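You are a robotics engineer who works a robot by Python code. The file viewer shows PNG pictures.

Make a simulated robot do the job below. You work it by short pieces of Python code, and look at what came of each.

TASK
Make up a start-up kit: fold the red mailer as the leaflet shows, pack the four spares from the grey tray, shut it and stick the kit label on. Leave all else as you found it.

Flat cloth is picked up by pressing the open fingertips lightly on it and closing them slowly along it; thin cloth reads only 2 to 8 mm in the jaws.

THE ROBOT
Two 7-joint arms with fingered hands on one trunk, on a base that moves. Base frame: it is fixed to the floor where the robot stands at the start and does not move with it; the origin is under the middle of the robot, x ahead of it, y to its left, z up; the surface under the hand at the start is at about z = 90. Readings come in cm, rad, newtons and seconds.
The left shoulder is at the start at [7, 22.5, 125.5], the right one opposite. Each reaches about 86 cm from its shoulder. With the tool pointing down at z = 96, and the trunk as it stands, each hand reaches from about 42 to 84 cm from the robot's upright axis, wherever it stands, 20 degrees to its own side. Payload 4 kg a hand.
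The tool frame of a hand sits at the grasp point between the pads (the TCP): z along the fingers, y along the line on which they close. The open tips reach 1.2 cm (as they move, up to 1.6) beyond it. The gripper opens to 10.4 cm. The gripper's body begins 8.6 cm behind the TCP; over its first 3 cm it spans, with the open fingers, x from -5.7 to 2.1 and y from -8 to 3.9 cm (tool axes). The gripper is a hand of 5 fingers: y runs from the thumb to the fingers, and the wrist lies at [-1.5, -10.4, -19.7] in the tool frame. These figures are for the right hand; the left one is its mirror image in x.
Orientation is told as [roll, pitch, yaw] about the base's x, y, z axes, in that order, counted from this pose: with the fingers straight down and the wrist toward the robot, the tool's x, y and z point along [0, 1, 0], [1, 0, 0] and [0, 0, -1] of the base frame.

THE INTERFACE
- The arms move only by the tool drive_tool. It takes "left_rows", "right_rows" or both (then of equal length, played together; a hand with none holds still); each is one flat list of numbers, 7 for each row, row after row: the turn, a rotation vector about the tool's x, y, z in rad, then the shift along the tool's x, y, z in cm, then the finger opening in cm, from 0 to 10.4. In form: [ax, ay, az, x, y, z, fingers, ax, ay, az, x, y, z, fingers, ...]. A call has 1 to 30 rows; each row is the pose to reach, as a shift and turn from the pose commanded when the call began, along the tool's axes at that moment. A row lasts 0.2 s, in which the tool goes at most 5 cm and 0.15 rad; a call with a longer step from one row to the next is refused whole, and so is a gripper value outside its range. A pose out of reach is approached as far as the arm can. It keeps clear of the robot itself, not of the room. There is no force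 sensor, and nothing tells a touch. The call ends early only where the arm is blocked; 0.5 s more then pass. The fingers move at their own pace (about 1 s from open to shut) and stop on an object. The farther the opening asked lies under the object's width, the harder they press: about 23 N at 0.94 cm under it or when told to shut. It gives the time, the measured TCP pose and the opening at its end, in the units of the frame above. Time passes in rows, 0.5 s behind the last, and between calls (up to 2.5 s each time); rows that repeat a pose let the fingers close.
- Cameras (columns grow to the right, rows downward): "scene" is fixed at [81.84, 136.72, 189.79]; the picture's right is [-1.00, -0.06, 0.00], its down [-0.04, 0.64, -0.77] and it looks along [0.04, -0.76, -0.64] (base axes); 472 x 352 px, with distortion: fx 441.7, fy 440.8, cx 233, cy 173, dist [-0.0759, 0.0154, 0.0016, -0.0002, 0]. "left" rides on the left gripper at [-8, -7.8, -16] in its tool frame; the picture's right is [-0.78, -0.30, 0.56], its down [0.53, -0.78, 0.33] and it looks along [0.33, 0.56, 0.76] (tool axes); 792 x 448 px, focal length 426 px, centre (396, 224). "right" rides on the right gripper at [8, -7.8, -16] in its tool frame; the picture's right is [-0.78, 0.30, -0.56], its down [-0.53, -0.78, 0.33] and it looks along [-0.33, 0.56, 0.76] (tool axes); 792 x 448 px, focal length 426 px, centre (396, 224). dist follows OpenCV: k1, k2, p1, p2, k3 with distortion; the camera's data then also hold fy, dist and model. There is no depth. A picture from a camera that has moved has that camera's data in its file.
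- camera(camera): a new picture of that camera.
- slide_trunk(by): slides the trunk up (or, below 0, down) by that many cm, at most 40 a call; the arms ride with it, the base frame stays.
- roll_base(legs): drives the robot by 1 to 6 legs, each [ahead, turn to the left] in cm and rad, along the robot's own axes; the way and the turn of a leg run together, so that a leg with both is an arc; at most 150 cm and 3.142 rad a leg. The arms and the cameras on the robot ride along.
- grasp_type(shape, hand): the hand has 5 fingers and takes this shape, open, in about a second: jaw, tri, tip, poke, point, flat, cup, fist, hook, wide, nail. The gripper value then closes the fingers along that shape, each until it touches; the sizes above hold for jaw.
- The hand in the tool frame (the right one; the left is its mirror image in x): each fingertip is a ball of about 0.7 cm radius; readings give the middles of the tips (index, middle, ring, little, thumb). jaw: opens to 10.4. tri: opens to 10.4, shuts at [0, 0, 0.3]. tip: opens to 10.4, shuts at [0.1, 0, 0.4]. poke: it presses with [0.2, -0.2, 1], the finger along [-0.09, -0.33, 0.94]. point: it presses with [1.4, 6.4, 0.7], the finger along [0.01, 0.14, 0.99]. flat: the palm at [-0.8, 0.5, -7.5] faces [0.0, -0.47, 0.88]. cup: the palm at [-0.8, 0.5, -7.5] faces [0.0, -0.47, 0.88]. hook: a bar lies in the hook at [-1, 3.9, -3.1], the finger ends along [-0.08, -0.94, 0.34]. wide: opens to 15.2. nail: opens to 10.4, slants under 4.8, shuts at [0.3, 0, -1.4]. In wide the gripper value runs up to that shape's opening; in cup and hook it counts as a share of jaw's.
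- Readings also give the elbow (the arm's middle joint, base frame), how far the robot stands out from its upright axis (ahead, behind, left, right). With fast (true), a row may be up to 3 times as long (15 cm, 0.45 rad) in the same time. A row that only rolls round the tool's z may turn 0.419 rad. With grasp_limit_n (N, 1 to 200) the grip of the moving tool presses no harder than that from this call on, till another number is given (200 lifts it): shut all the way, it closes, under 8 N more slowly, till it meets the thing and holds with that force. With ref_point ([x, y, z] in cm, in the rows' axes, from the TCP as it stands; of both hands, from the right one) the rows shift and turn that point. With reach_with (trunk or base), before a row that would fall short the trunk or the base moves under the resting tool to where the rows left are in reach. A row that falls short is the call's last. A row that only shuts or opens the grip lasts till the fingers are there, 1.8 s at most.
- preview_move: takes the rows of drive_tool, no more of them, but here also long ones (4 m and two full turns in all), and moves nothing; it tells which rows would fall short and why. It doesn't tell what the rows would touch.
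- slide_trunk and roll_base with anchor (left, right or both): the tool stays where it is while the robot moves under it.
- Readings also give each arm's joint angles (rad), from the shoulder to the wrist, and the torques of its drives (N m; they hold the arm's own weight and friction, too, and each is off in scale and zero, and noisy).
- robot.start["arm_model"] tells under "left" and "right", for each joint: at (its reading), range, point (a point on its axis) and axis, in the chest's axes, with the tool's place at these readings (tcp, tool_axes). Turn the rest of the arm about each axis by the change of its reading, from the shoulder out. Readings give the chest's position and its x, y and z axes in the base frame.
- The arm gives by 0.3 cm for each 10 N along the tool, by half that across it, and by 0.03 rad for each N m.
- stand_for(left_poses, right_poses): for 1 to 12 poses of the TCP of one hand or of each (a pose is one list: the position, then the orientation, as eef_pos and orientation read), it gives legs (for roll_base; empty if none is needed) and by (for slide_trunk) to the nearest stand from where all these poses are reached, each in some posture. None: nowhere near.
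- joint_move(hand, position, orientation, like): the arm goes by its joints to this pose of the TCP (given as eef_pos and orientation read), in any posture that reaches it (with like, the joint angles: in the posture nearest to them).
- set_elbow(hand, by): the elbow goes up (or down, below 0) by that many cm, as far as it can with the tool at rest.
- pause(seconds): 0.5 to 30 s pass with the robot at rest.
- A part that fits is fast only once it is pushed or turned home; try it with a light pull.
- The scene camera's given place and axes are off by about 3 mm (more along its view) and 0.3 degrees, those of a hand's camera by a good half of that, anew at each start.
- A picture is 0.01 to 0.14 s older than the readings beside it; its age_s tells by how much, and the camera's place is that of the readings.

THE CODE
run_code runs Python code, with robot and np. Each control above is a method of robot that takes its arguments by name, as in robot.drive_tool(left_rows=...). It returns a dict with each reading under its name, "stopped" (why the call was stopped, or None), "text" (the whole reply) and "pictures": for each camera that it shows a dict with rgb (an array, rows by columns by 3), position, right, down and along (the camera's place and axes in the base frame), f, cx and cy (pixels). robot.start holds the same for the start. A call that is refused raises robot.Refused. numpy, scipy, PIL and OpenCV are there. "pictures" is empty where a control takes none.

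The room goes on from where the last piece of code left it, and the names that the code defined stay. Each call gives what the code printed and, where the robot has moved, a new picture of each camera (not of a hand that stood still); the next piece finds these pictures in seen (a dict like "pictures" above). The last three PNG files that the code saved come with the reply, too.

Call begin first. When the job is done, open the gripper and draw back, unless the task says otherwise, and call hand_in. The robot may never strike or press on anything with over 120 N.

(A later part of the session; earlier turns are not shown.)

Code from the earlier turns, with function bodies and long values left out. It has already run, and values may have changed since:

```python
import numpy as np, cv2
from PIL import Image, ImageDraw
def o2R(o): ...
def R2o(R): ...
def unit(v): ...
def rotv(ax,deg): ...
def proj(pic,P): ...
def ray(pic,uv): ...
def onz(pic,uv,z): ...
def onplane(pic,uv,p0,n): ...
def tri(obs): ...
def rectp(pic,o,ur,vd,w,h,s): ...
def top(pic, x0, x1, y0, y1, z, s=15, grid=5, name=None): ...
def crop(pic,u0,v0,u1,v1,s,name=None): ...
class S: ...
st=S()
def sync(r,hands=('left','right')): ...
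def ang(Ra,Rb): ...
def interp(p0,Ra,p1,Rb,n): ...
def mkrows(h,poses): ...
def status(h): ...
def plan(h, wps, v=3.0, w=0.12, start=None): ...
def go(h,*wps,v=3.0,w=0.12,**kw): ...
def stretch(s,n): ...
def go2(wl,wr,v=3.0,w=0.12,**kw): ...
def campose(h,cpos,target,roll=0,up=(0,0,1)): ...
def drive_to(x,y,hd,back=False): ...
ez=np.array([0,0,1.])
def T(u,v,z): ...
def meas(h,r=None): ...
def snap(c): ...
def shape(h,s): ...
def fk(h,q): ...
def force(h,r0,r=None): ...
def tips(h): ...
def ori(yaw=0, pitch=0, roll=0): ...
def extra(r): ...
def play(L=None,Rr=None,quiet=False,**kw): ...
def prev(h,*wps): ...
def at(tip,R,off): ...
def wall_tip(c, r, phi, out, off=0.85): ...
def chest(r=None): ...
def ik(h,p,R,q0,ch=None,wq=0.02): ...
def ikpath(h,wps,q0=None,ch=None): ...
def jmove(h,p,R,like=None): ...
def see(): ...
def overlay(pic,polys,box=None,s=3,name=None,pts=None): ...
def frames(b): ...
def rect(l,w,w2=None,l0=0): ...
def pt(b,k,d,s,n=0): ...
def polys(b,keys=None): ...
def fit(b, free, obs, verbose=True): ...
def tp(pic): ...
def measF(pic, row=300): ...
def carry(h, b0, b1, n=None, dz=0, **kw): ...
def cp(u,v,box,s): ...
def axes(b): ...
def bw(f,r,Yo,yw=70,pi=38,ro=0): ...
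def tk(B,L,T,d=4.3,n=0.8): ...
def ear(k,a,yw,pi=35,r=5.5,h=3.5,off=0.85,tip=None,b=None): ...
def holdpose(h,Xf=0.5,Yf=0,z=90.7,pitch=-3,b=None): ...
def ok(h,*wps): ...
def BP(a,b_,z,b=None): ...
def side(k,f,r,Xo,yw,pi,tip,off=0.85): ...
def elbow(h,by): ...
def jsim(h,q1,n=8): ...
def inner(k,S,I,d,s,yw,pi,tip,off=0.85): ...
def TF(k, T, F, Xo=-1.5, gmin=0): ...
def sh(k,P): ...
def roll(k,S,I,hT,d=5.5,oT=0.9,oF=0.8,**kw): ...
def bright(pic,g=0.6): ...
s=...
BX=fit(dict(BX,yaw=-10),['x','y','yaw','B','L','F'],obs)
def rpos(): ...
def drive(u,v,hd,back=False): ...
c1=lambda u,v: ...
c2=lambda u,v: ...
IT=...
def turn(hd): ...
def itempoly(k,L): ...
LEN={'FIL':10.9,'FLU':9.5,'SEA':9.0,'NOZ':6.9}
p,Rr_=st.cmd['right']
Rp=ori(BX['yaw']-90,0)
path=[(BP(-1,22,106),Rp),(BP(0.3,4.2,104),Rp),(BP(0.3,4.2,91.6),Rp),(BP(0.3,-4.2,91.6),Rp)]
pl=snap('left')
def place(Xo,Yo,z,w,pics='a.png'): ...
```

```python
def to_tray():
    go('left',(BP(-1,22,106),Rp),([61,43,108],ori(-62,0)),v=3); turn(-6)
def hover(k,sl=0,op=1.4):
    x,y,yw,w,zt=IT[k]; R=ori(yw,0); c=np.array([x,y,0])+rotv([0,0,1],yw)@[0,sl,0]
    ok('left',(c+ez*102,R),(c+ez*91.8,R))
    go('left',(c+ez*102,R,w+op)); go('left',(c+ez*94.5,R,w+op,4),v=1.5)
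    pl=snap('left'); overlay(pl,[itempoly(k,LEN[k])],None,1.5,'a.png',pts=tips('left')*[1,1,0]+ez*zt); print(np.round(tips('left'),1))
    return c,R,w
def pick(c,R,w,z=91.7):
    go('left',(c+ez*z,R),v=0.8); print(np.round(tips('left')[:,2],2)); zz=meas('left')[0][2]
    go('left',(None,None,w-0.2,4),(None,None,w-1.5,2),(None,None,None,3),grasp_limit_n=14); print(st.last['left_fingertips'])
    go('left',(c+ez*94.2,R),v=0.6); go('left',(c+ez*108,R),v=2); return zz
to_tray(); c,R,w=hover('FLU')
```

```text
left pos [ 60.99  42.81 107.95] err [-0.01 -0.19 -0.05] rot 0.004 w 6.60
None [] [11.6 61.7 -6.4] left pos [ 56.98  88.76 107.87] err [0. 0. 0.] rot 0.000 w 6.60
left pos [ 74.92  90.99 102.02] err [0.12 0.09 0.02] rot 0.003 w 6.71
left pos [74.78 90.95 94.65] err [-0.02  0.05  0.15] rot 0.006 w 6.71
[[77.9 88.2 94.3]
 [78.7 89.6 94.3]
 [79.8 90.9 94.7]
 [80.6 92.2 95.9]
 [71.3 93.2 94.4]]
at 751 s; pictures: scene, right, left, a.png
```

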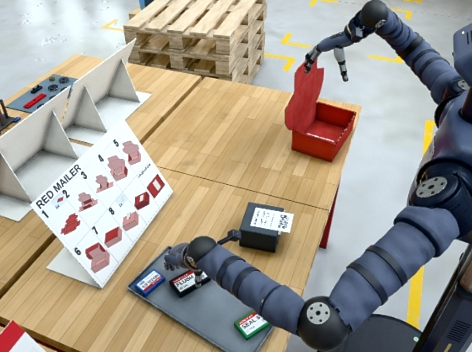

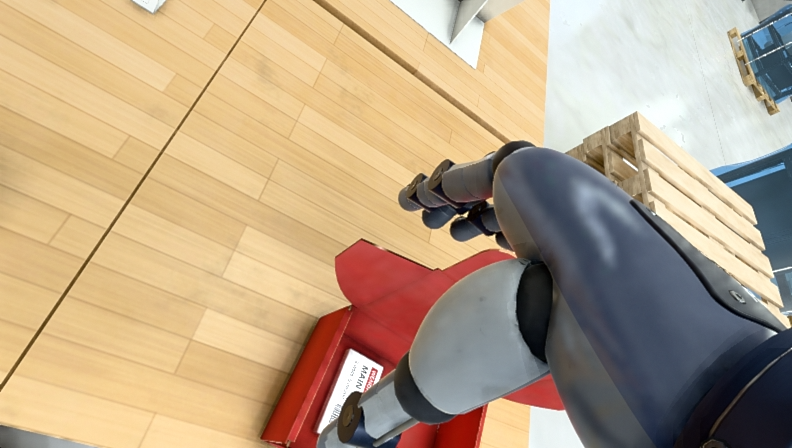

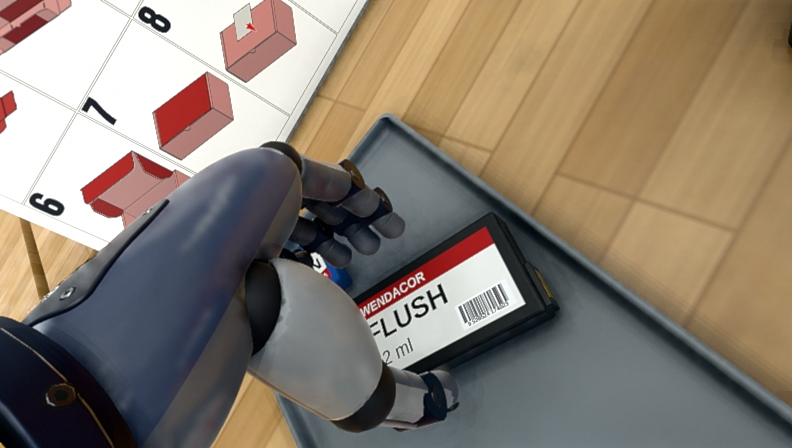

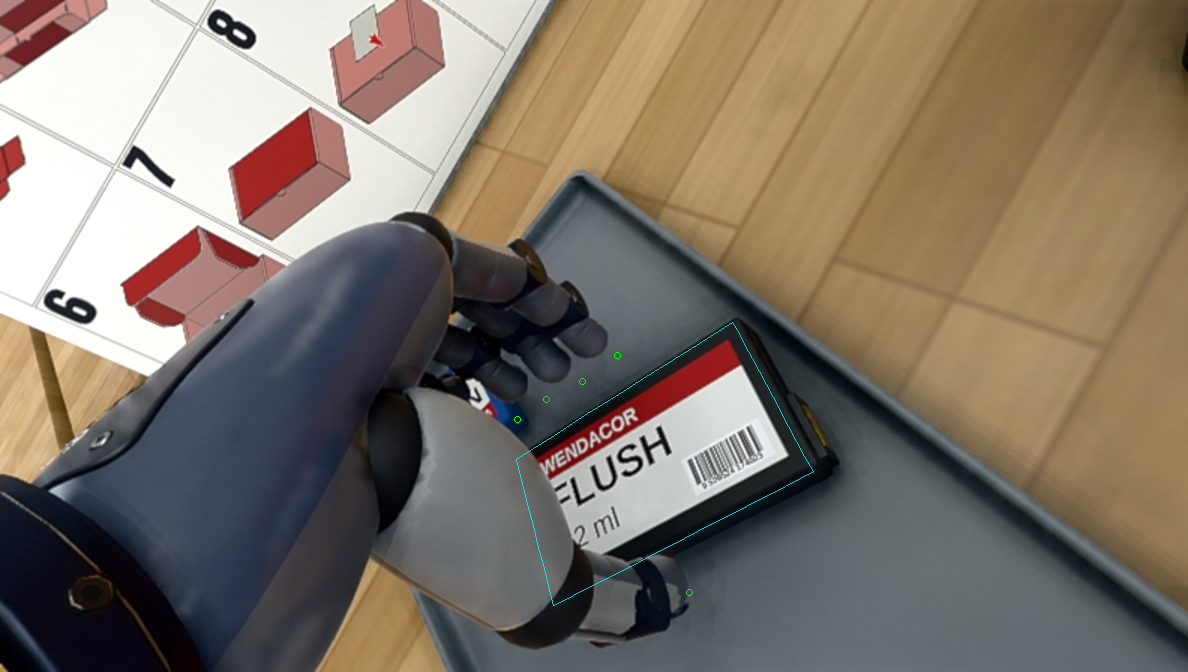

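```python
import inspect
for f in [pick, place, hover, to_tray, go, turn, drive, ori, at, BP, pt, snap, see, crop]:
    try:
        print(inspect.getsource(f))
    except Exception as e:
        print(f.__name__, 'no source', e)
print(c,R,w)
status()
p=snap('left'); s=snap('scene')
from PIL import Image
Image.fromarray(p['rgb']).save('l.png'); Image.fromarray(s['rgb']).resize((944,704)).save('s.png')
```

```text
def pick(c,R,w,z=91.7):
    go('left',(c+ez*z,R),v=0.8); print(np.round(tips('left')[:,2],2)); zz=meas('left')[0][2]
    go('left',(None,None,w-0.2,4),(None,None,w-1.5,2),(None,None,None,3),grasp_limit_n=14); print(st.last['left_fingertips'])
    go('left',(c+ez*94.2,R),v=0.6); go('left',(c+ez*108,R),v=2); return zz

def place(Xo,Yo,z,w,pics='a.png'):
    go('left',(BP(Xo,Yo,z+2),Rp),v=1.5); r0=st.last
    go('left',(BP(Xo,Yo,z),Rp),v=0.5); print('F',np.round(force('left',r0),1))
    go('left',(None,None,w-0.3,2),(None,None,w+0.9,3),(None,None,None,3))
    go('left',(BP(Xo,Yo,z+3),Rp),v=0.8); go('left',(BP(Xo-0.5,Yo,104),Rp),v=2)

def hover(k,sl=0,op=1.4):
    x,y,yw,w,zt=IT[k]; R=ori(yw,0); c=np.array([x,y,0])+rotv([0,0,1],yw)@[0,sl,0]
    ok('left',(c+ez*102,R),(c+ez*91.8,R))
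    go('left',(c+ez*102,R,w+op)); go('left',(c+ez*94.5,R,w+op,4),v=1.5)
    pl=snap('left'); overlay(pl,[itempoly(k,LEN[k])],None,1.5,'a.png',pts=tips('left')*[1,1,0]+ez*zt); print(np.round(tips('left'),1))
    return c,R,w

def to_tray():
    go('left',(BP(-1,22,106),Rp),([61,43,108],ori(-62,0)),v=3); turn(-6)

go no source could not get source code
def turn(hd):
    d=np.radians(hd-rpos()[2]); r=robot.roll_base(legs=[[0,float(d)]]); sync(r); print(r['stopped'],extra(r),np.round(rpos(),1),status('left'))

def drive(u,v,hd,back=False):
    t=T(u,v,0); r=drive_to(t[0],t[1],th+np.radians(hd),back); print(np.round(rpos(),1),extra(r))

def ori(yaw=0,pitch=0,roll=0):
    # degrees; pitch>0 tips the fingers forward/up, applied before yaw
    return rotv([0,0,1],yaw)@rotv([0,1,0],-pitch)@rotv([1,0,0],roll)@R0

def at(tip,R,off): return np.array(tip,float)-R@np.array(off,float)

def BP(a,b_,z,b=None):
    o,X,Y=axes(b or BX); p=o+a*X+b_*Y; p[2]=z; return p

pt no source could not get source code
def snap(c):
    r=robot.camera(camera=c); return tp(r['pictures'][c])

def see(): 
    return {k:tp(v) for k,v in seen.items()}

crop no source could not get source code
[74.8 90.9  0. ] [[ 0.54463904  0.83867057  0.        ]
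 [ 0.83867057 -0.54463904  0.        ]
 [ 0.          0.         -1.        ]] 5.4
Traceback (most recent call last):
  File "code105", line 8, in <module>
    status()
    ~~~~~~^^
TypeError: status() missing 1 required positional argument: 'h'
at 751 s; pictures: none, as the robot has not moved
```

```python
print(status('left'))
p=snap('left'); s=snap('scene')
from PIL import Image
Image.fromarray(p['rgb']).resize((1188,672)).save('l.png'); Image.fromarray(s['rgb']).resize((944,704)).save('s.png')
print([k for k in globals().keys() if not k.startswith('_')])
```

```text
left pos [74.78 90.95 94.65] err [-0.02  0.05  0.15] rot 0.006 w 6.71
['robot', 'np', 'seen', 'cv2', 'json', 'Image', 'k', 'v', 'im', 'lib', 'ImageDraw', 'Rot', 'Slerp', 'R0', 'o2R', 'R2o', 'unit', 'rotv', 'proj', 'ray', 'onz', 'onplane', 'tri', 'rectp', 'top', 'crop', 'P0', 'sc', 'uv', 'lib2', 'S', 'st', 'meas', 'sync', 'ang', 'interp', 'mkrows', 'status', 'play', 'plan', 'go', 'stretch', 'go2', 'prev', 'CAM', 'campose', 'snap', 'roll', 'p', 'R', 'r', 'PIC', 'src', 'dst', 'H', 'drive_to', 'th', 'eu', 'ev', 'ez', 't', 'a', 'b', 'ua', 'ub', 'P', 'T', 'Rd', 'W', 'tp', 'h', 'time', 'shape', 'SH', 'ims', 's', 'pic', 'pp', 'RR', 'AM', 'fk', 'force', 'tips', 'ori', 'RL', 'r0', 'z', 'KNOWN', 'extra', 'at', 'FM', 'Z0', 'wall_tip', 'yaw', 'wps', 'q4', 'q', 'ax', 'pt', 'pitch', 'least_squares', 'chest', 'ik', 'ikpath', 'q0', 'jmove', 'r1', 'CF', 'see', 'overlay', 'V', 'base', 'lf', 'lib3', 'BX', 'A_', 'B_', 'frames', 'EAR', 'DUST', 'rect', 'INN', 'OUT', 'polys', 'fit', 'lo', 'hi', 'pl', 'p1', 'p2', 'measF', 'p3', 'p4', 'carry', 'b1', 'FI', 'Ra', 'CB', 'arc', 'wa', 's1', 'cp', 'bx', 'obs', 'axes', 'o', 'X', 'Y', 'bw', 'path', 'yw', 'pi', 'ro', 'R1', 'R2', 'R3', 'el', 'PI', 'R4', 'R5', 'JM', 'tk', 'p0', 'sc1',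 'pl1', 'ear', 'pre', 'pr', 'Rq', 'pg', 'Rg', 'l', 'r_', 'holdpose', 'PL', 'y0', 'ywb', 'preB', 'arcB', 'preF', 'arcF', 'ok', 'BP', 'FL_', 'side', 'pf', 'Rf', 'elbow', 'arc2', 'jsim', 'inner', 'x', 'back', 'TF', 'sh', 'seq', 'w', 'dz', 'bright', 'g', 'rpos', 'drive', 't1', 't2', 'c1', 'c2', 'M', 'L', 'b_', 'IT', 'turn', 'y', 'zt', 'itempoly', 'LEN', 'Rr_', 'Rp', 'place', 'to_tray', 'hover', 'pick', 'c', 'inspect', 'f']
at 751 s; pictures: l.png, s.png
```

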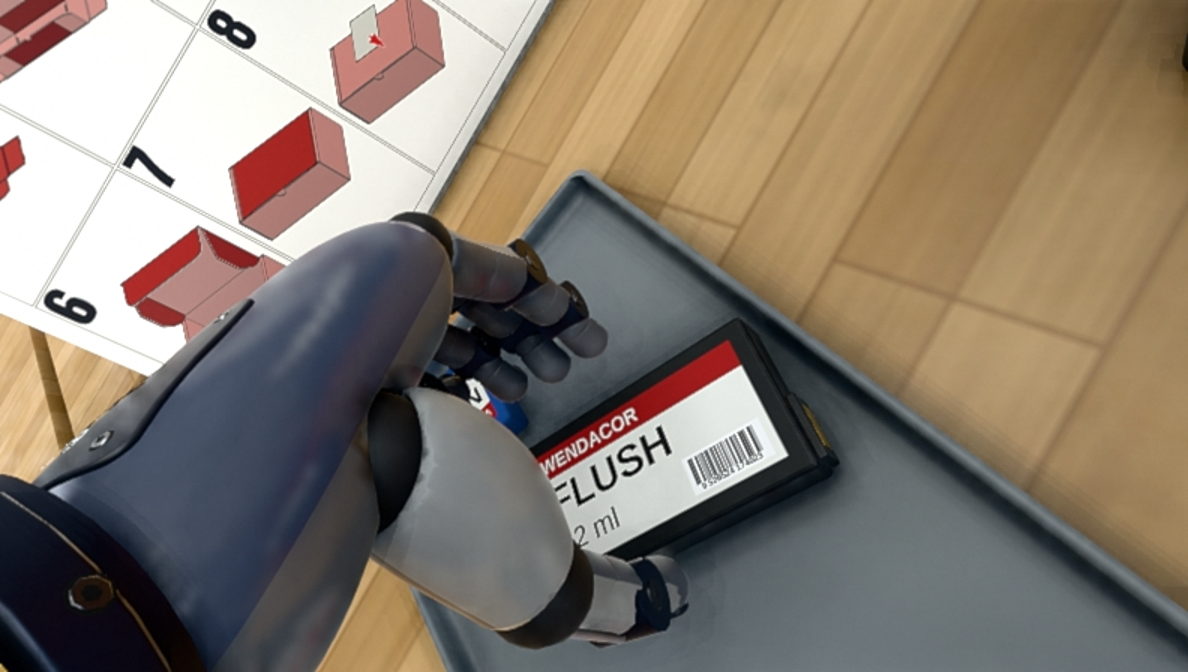

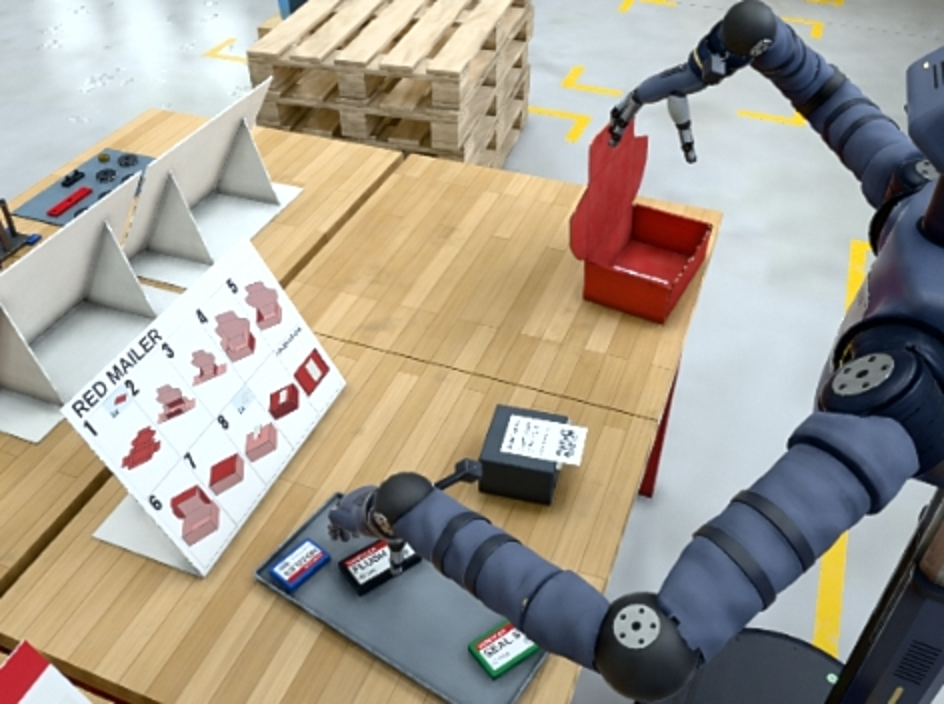

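```python
zz=pick(c,R,w); print(zz,status('left'))
```

```text
left pos [74.77 90.88 91.81] err [-0.03 -0.02  0.11] rot 0.006 w 6.71
[91.43 91.42 91.81 93.06 91.56]
left pos [74.79 90.89 91.78] err [-0.01 -0.01  0.08] rot 0.006 w 5.10
[[-0.59, 3.39, 0.41], [1.06, 3.48, 0.39], [2.78, 3.44, 0.06], [4.36, 3.08, -1.33], [-0.1, -3.07, 0.29]]
left pos [74.69 91.09 94.22] err [-0.11  0.19  0.02] rot 0.006 w 5.09
left pos [ 74.87  90.97 107.96] err [ 0.07  0.07 -0.04] rot 0.006 w 5.11
91.81 left pos [ 74.87  90.97 107.96] err [ 0.07  0.07 -0.04] rot 0.006 w 5.11
at 758 s; pictures: scene, left
```

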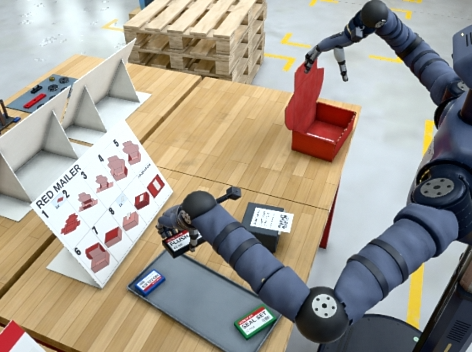

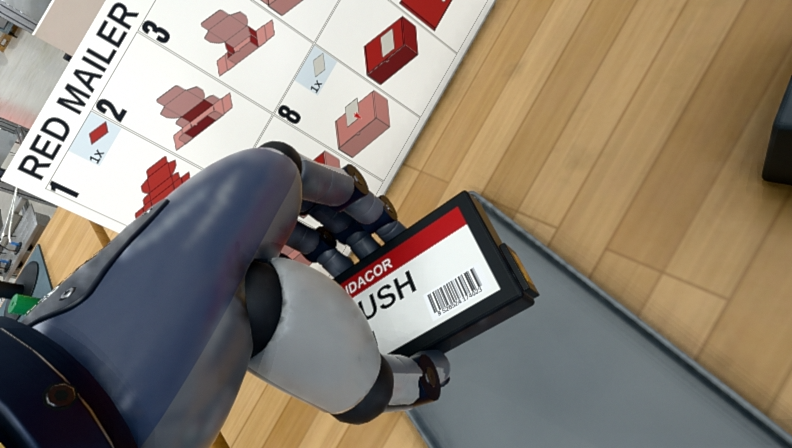

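```python
go('left',([58,90,108],ori(-10,0))); turn(-58)
Yo=-4.2
print(ok('left',(BP(-1,22,106),Rp),(BP(0.3,Yo,104),Rp),(BP(0.3,Yo,91.6),Rp)))
go('left',(BP(-1,22,106),Rp),(BP(0.3,Yo,104),Rp),v=2)
pl=snap('left'); overlay(pl,polys(BX,['base','F','B','L','IL','IR']),None,1.5,'a.png',pts=tips('left'))
```

```text
left pos [ 58.01  90.18 107.98] err [ 0.01  0.18 -0.02] rot 0.007 w 5.11
None [] [ 11.7  61.7 -57.8] left pos [ 62.78  43.18 108.1 ] err [0. 0. 0.] rot 0.000 w 5.10
None
left pos [ 54.81   6.46 104.16] err [-0.06 -0.08  0.16] rot 0.002 w 5.01
at 767 s; pictures: scene, right, left, a.png
```

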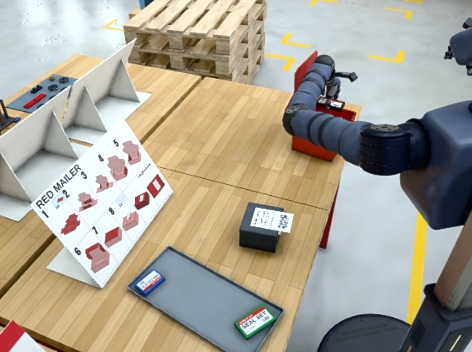

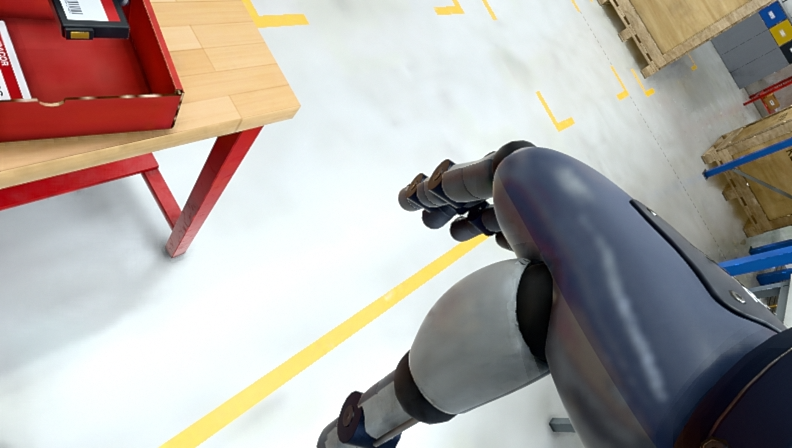

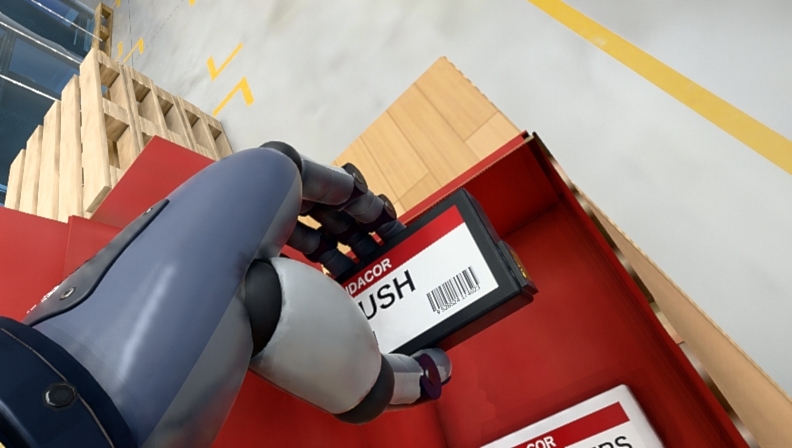

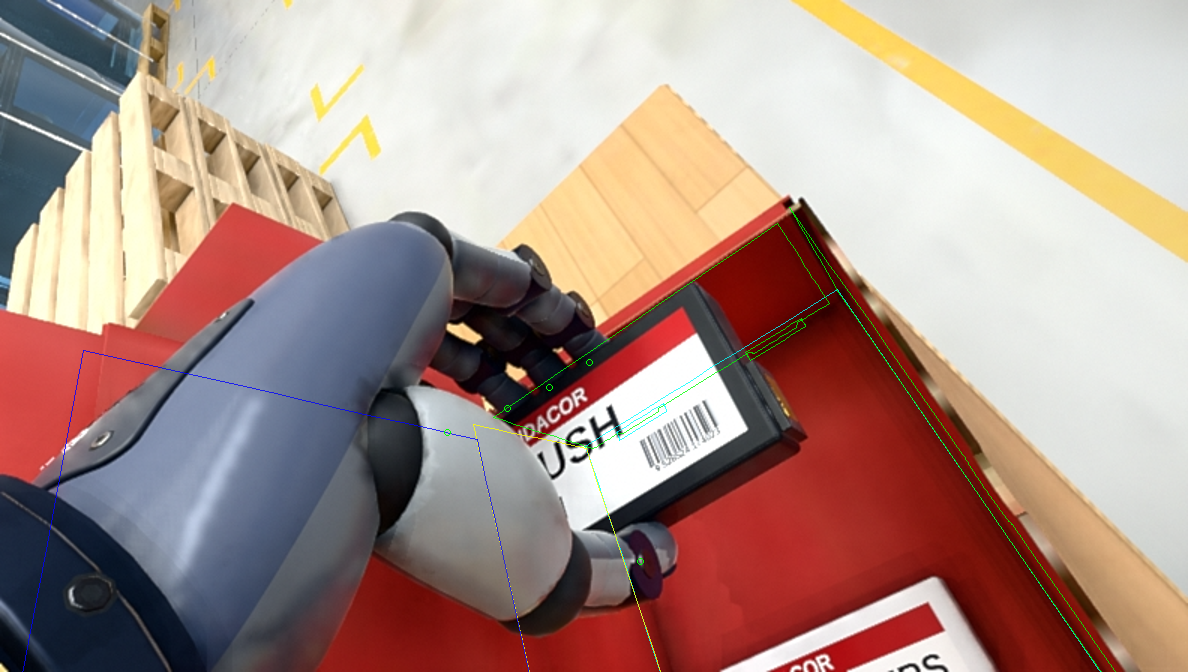

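```python
place(0.3,-4.2,91.6,5.4)
pl=snap('left'); overlay(pl,polys(BX,['base','F','B','L','IL','IR']),None,1.5,'a.png',pts=tips('left'))
```

```text
left pos [54.89  6.56 93.6 ] err [0.03 0.02 0.  ] rot 0.003 w 5.01
left pos [54.92  6.44 91.71] err [ 0.05 -0.1   0.11] rot 0.003 w 5.01
F [ 0.3 -3.3 -0.4]
left pos [54.92  6.43 91.69] err [ 0.06 -0.11  0.09] rot 0.003 w 6.28
left pos [54.73  6.7  94.67] err [-0.13  0.16  0.07] rot 0.003 w 6.28
left pos [ 54.28   6.78 104.16] err [-0.09  0.17  0.16] rot 0.003 w 6.28
at 775 s; pictures: scene, left, a.png
```

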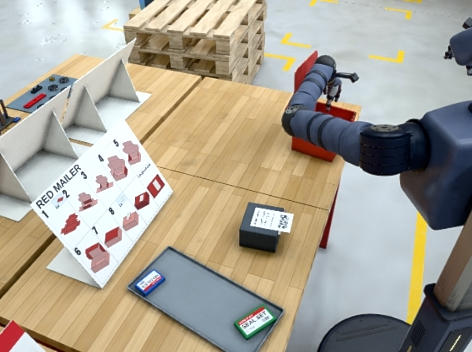

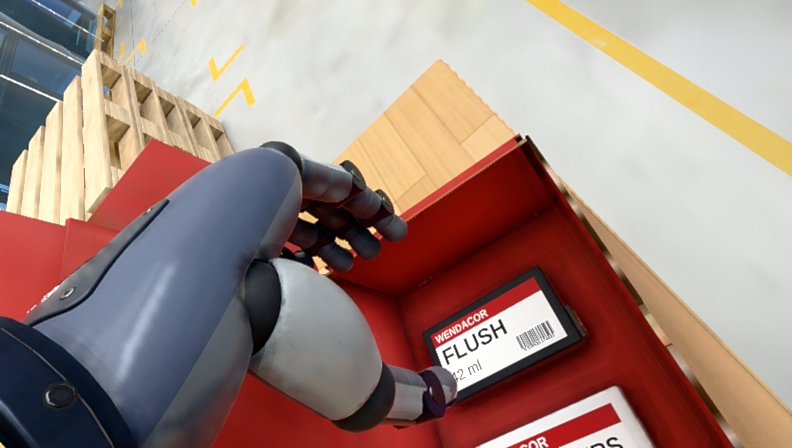

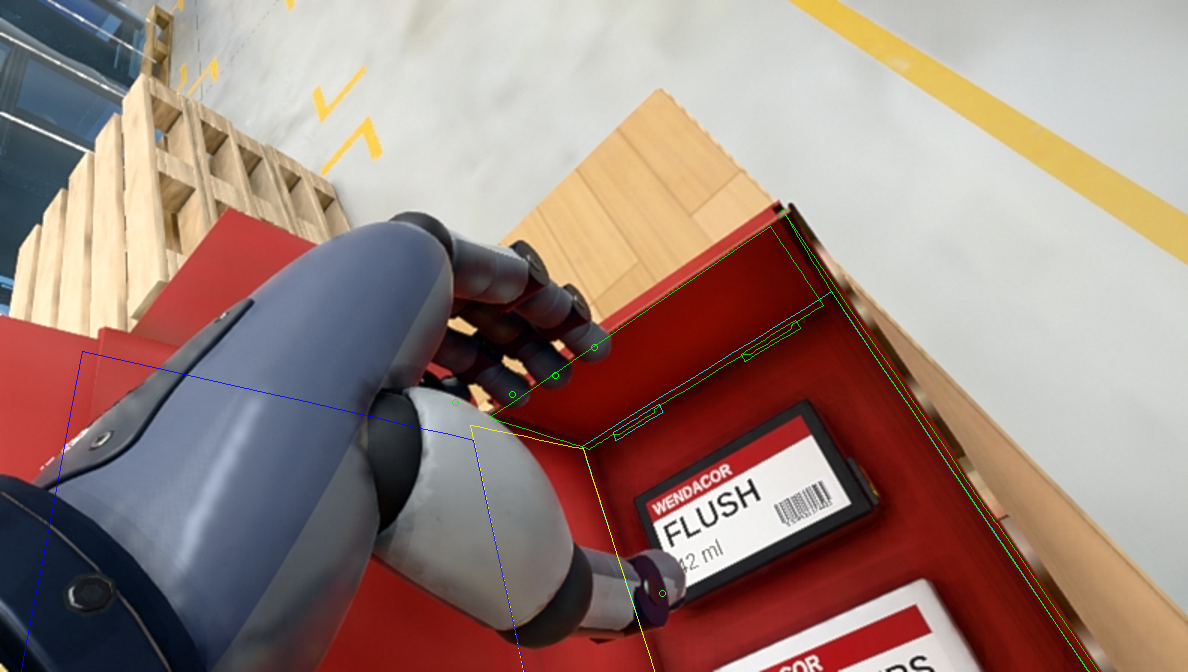

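```python
to_tray(); c,R,w=hover('SEA',sl=1,op=1.2)
```

```text
left pos [ 60.9   42.93 108.07] err [-0.1  -0.07  0.07] rot 0.003 w 6.28
None [] [11.5 61.7 -4.8] left pos [ 56.38  89.63 108.02] err [0. 0. 0.] rot 0.000 w 6.28
left pos [ 55.2   97.09 102.11] err [-0.05  0.05  0.11] rot 0.004 w 6.28
left pos [55.37 96.94 94.47] err [ 0.12 -0.1  -0.03] rot 0.002 w 6.28
[[58.3 94.3 94.1]
 [59.2 95.7 94.1]
 [60.1 97.1 94.4]
 [61.2 98.2 95.7]
 [52.  99.1 94.2]]
at 784 s; pictures: scene, right, left, a.png
```

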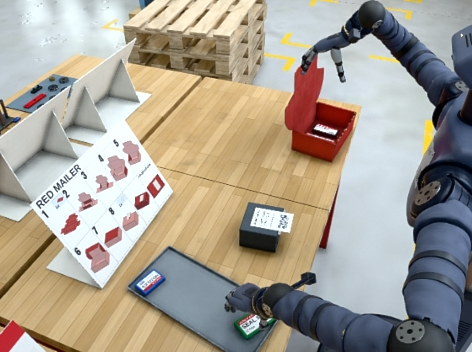

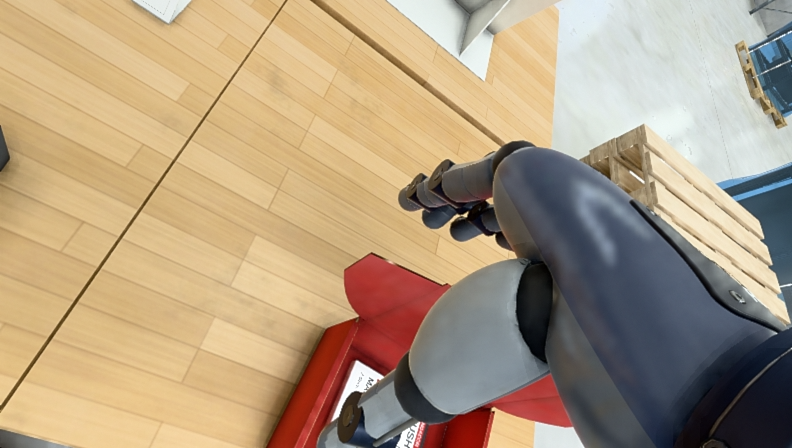

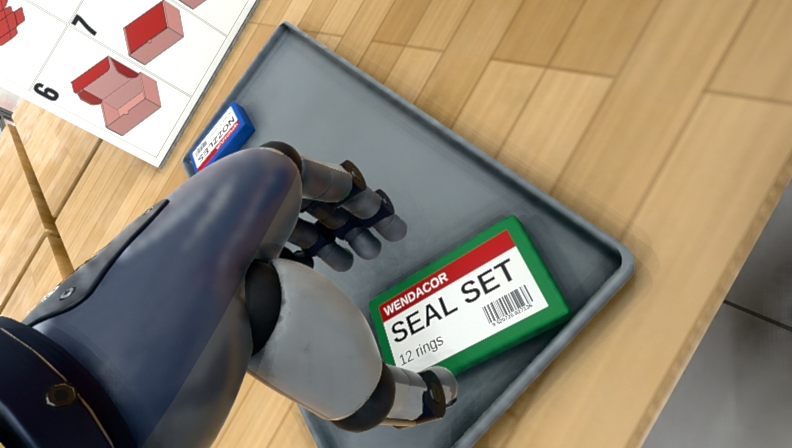

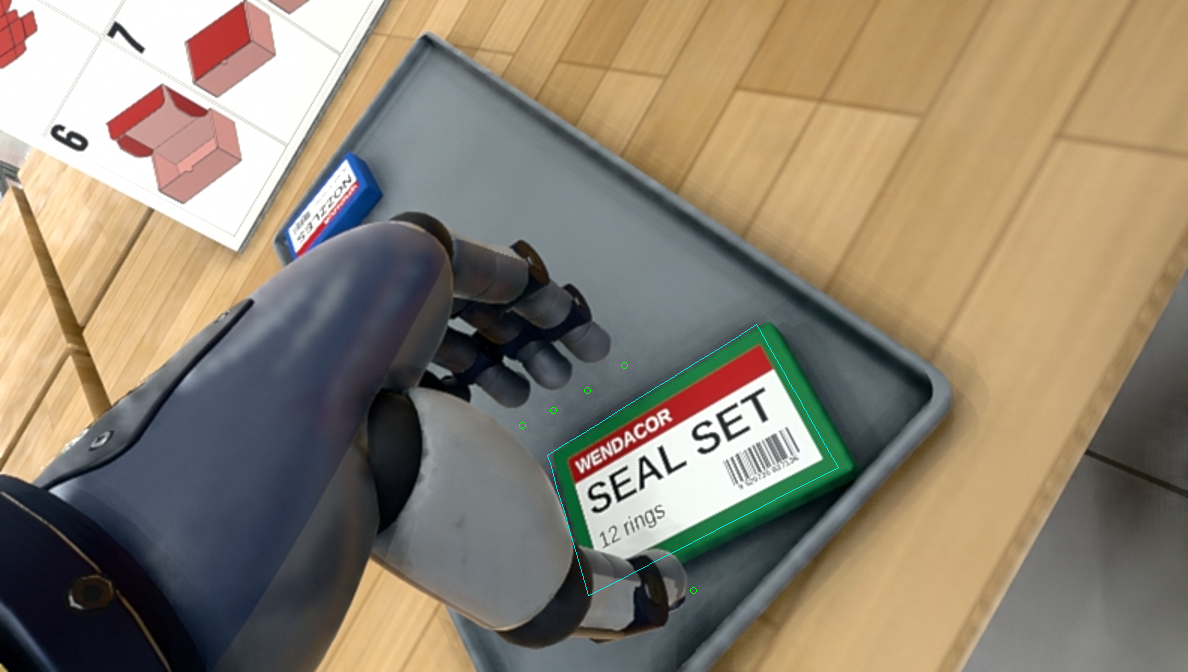

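```python
c=c+R@np.array([0,-0.2,0]); zz=pick(c,R,w,z=91.55); print(zz,status('left'))
```

```text
left pos [55.11 97.07 91.71] err [ 0.03 -0.08  0.16] rot 0.002 w 6.29
[91.34 91.31 91.69 92.91 91.43]
left pos [55.11 97.12 91.68] err [ 0.03 -0.03  0.13] rot 0.002 w 4.99
[[-0.61, 3.24, 0.43], [1.13, 3.47, 0.34], [2.74, 3.47, 0.07], [4.27, 2.86, -1.23], [-0.17, -3.03, 0.33]]
left pos [55.07 96.98 94.25] err [-0.01 -0.16  0.05] rot 0.002 w 4.99
left pos [ 54.95  96.99 107.98] err [-0.12 -0.16 -0.02] rot 0.002 w 4.91
91.71 left pos [ 54.95  96.99 107.98] err [-0.12 -0.16 -0.02] rot 0.002 w 4.91
at 790 s; pictures: scene, left
```

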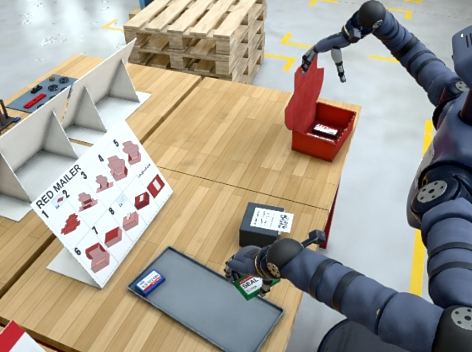

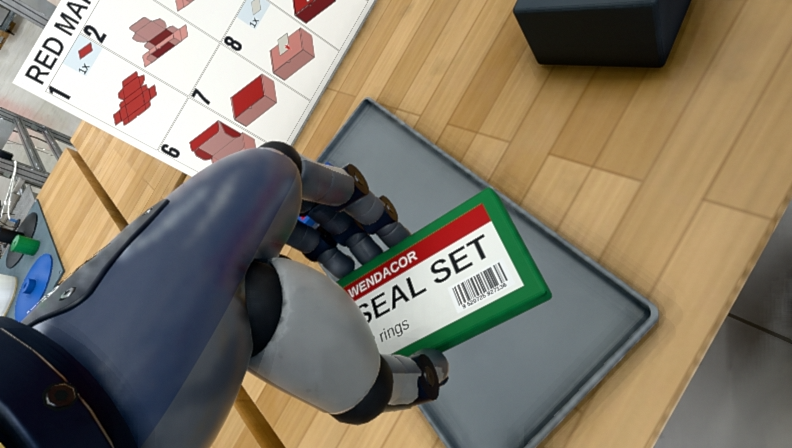

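```python
go('left',([58,90,108],ori(-10,0))); turn(-58)
Yo=4.2
print(ok('left',(BP(-1,22,106),Rp),(BP(1.0,Yo,104),Rp),(BP(1.0,Yo,93),Rp)))
go('left',(BP(-1,22,106),Rp),(BP(1.0,Yo,104),Rp),v=2)
pl=snap('left'); overlay(pl,polys(BX,['base','F','B','L','IL','IR']),None,1.5,'a.png',pts=tips('left'))
```

```text
left pos [ 57.88  89.99 108.13] err [-0.12 -0.01  0.13] rot 0.003 w 4.92
None [] [ 11.3  62.  -57.6] left pos [ 62.4   42.1  107.87] err [0. 0. 0.] rot 0.000 w 4.92
None
left pos [ 56.56  14.79 104.2 ] err [-0.24  0.05  0.2 ] rot 0.005 w 4.73
at 798 s; pictures: scene, right, left, a.png
```

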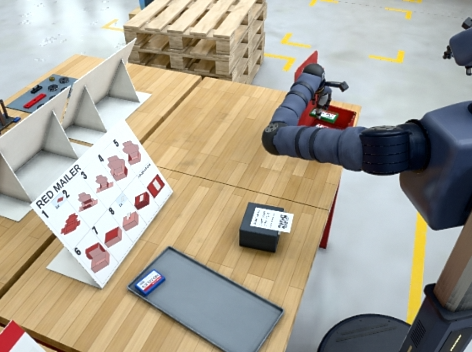

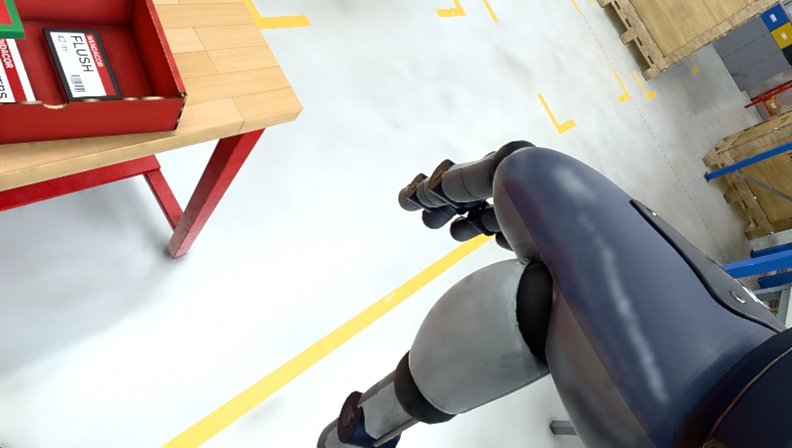

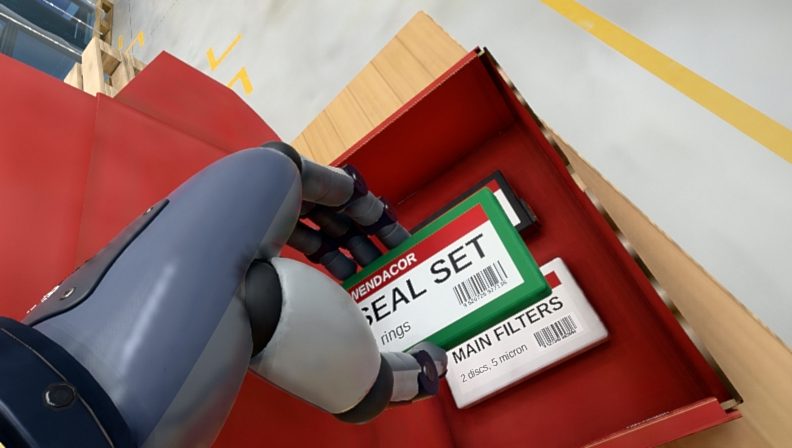

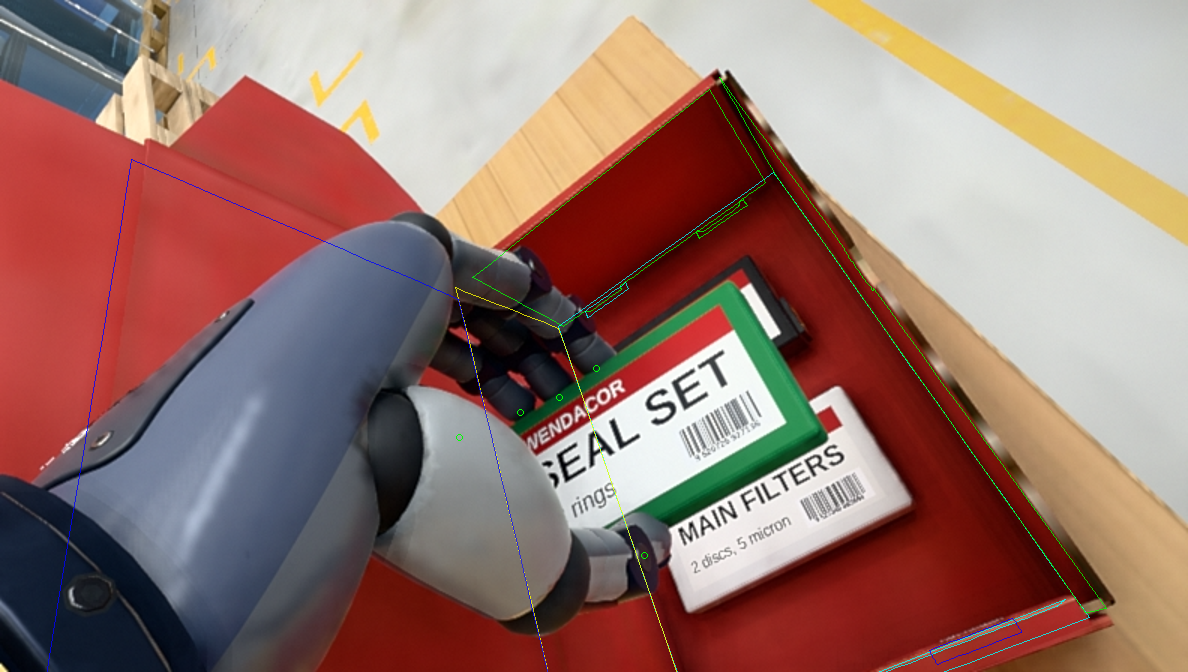

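```python
place(1.2,4.2,93.2,5.2)
pl=snap('left'); overlay(pl,polys(BX,['base','F','B','L','IL','IR']),None,1.5,'a.png',pts=tips('left'))
```

```text
left pos [56.82 14.51 95.42] err [-0.17 -0.2   0.22] rot 0.005 w 4.73
left pos [56.95 14.72 93.24] err [-0.05  0.01  0.04] rot 0.005 w 4.73
F [0.1 2.1 1.4]
left pos [56.94 14.71 93.28] err [-0.05 -0.    0.08] rot 0.005 w 6.00
left pos [56.94 14.76 96.27] err [-0.06  0.05  0.07] rot 0.005 w 6.00
left pos [ 56.37  14.81 104.1 ] err [-0.13  0.03  0.1 ] rot 0.005 w 6.00
at 806 s; pictures: scene, left, a.png
```

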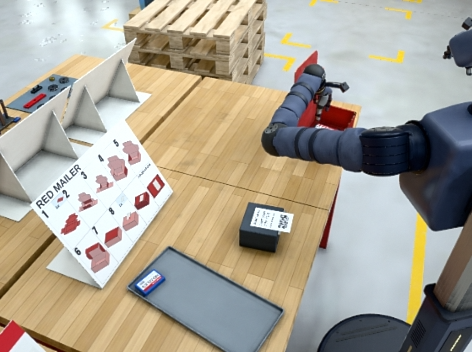

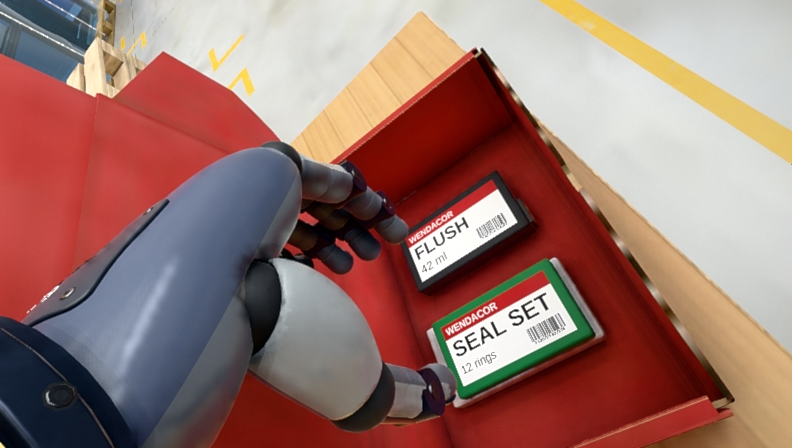

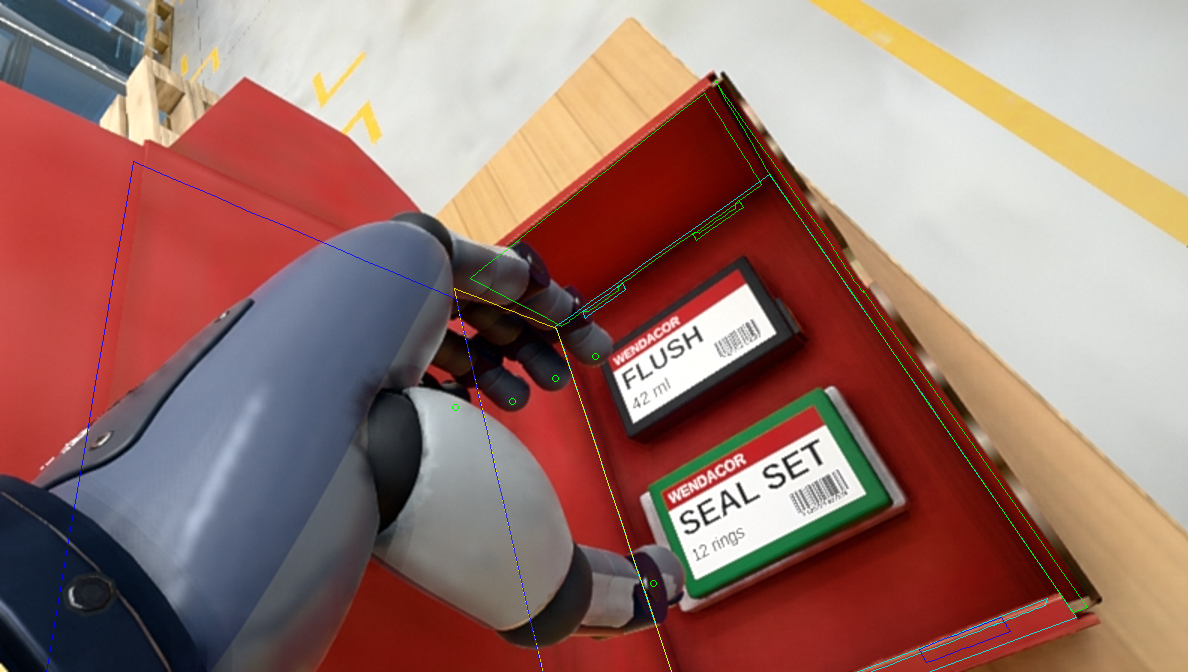

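```python
to_tray(); c,R,w=hover('NOZ',sl=0,op=1.3)
```

```text
left pos [ 60.86  43.13 108.22] err [-0.14  0.13  0.22] rot 0.003 w 6.05
None [] [11.5 61.5 -6. ] left pos [ 56.91  88.67 108.11] err [0. 0. 0.] rot 0.000 w 6.05
left pos [ 84.69  94.95 102.13] err [-0.11 -0.1   0.13] rot 0.005 w 5.80
left pos [84.91 95.09 94.53] err [0.11 0.04 0.03] rot 0.002 w 5.80
[[88.1 93.5 94.1]
 [88.6 94.9 94.1]
 [89.2 96.5 94.5]
 [89.9 97.9 95.8]
 [81.4 96.2 94.3]]
at 816 s; pictures: scene, right, left, a.png
```

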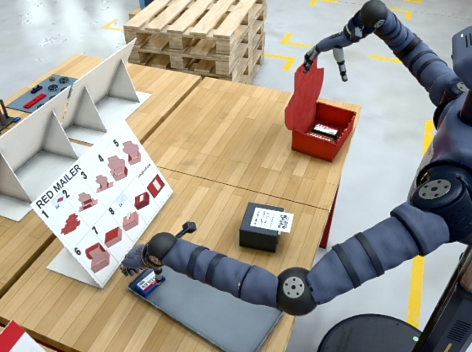

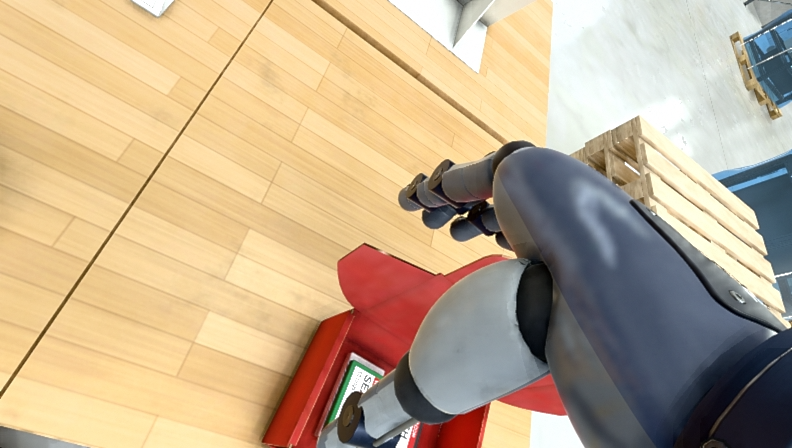

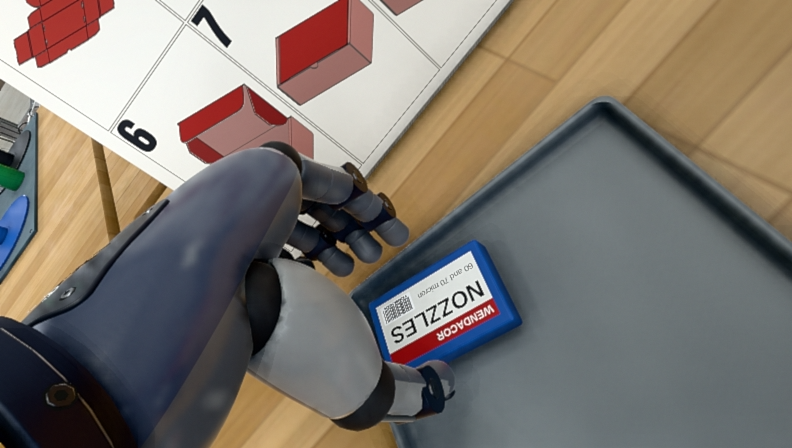

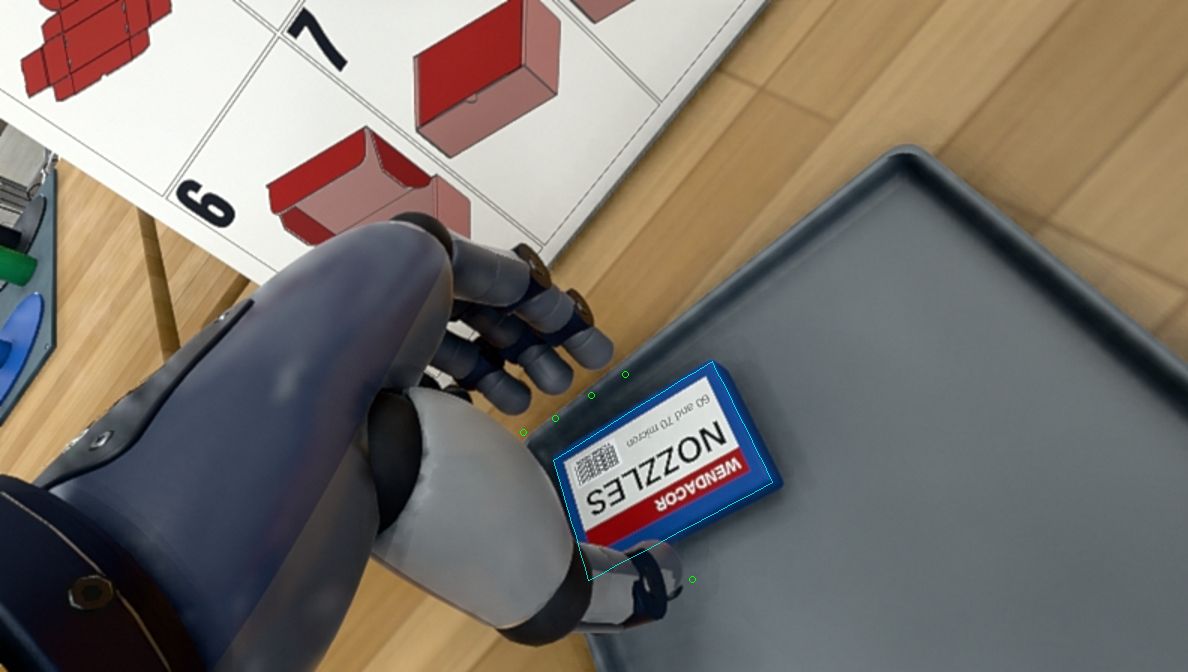

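```python
pa=snap('left')
go('left',(c+ez*99+R@np.array([-3,-3,0]),R),v=1.5); pb=snap('left')
go('left',(c+ez*98+R@np.array([3,4,-3]),ori(-19,-12)),v=1.5); pc=snap('left')
Image.fromarray(pa['rgb']).resize((1584,896),Image.LANCZOS).save('a.png')
Image.fromarray(pb['rgb']).resize((1584,896),Image.LANCZOS).save('b.png')
Image.fromarray(pc['rgb']).resize((1584,896),Image.LANCZOS).save('c.png')
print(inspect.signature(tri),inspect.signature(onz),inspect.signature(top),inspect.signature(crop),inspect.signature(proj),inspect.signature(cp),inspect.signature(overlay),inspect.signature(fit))
```

```text
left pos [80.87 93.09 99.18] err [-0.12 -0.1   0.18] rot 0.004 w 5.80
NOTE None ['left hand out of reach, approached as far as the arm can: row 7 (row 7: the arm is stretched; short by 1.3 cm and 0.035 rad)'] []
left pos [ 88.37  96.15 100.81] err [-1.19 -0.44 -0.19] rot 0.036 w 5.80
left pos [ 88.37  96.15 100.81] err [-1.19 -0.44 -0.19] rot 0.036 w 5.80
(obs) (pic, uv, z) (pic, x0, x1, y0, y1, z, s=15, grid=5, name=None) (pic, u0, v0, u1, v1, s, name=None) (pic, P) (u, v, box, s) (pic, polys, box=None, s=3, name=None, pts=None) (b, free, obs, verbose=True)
at 819 s; pictures: scene, left, a.png, b.png, c.png
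```

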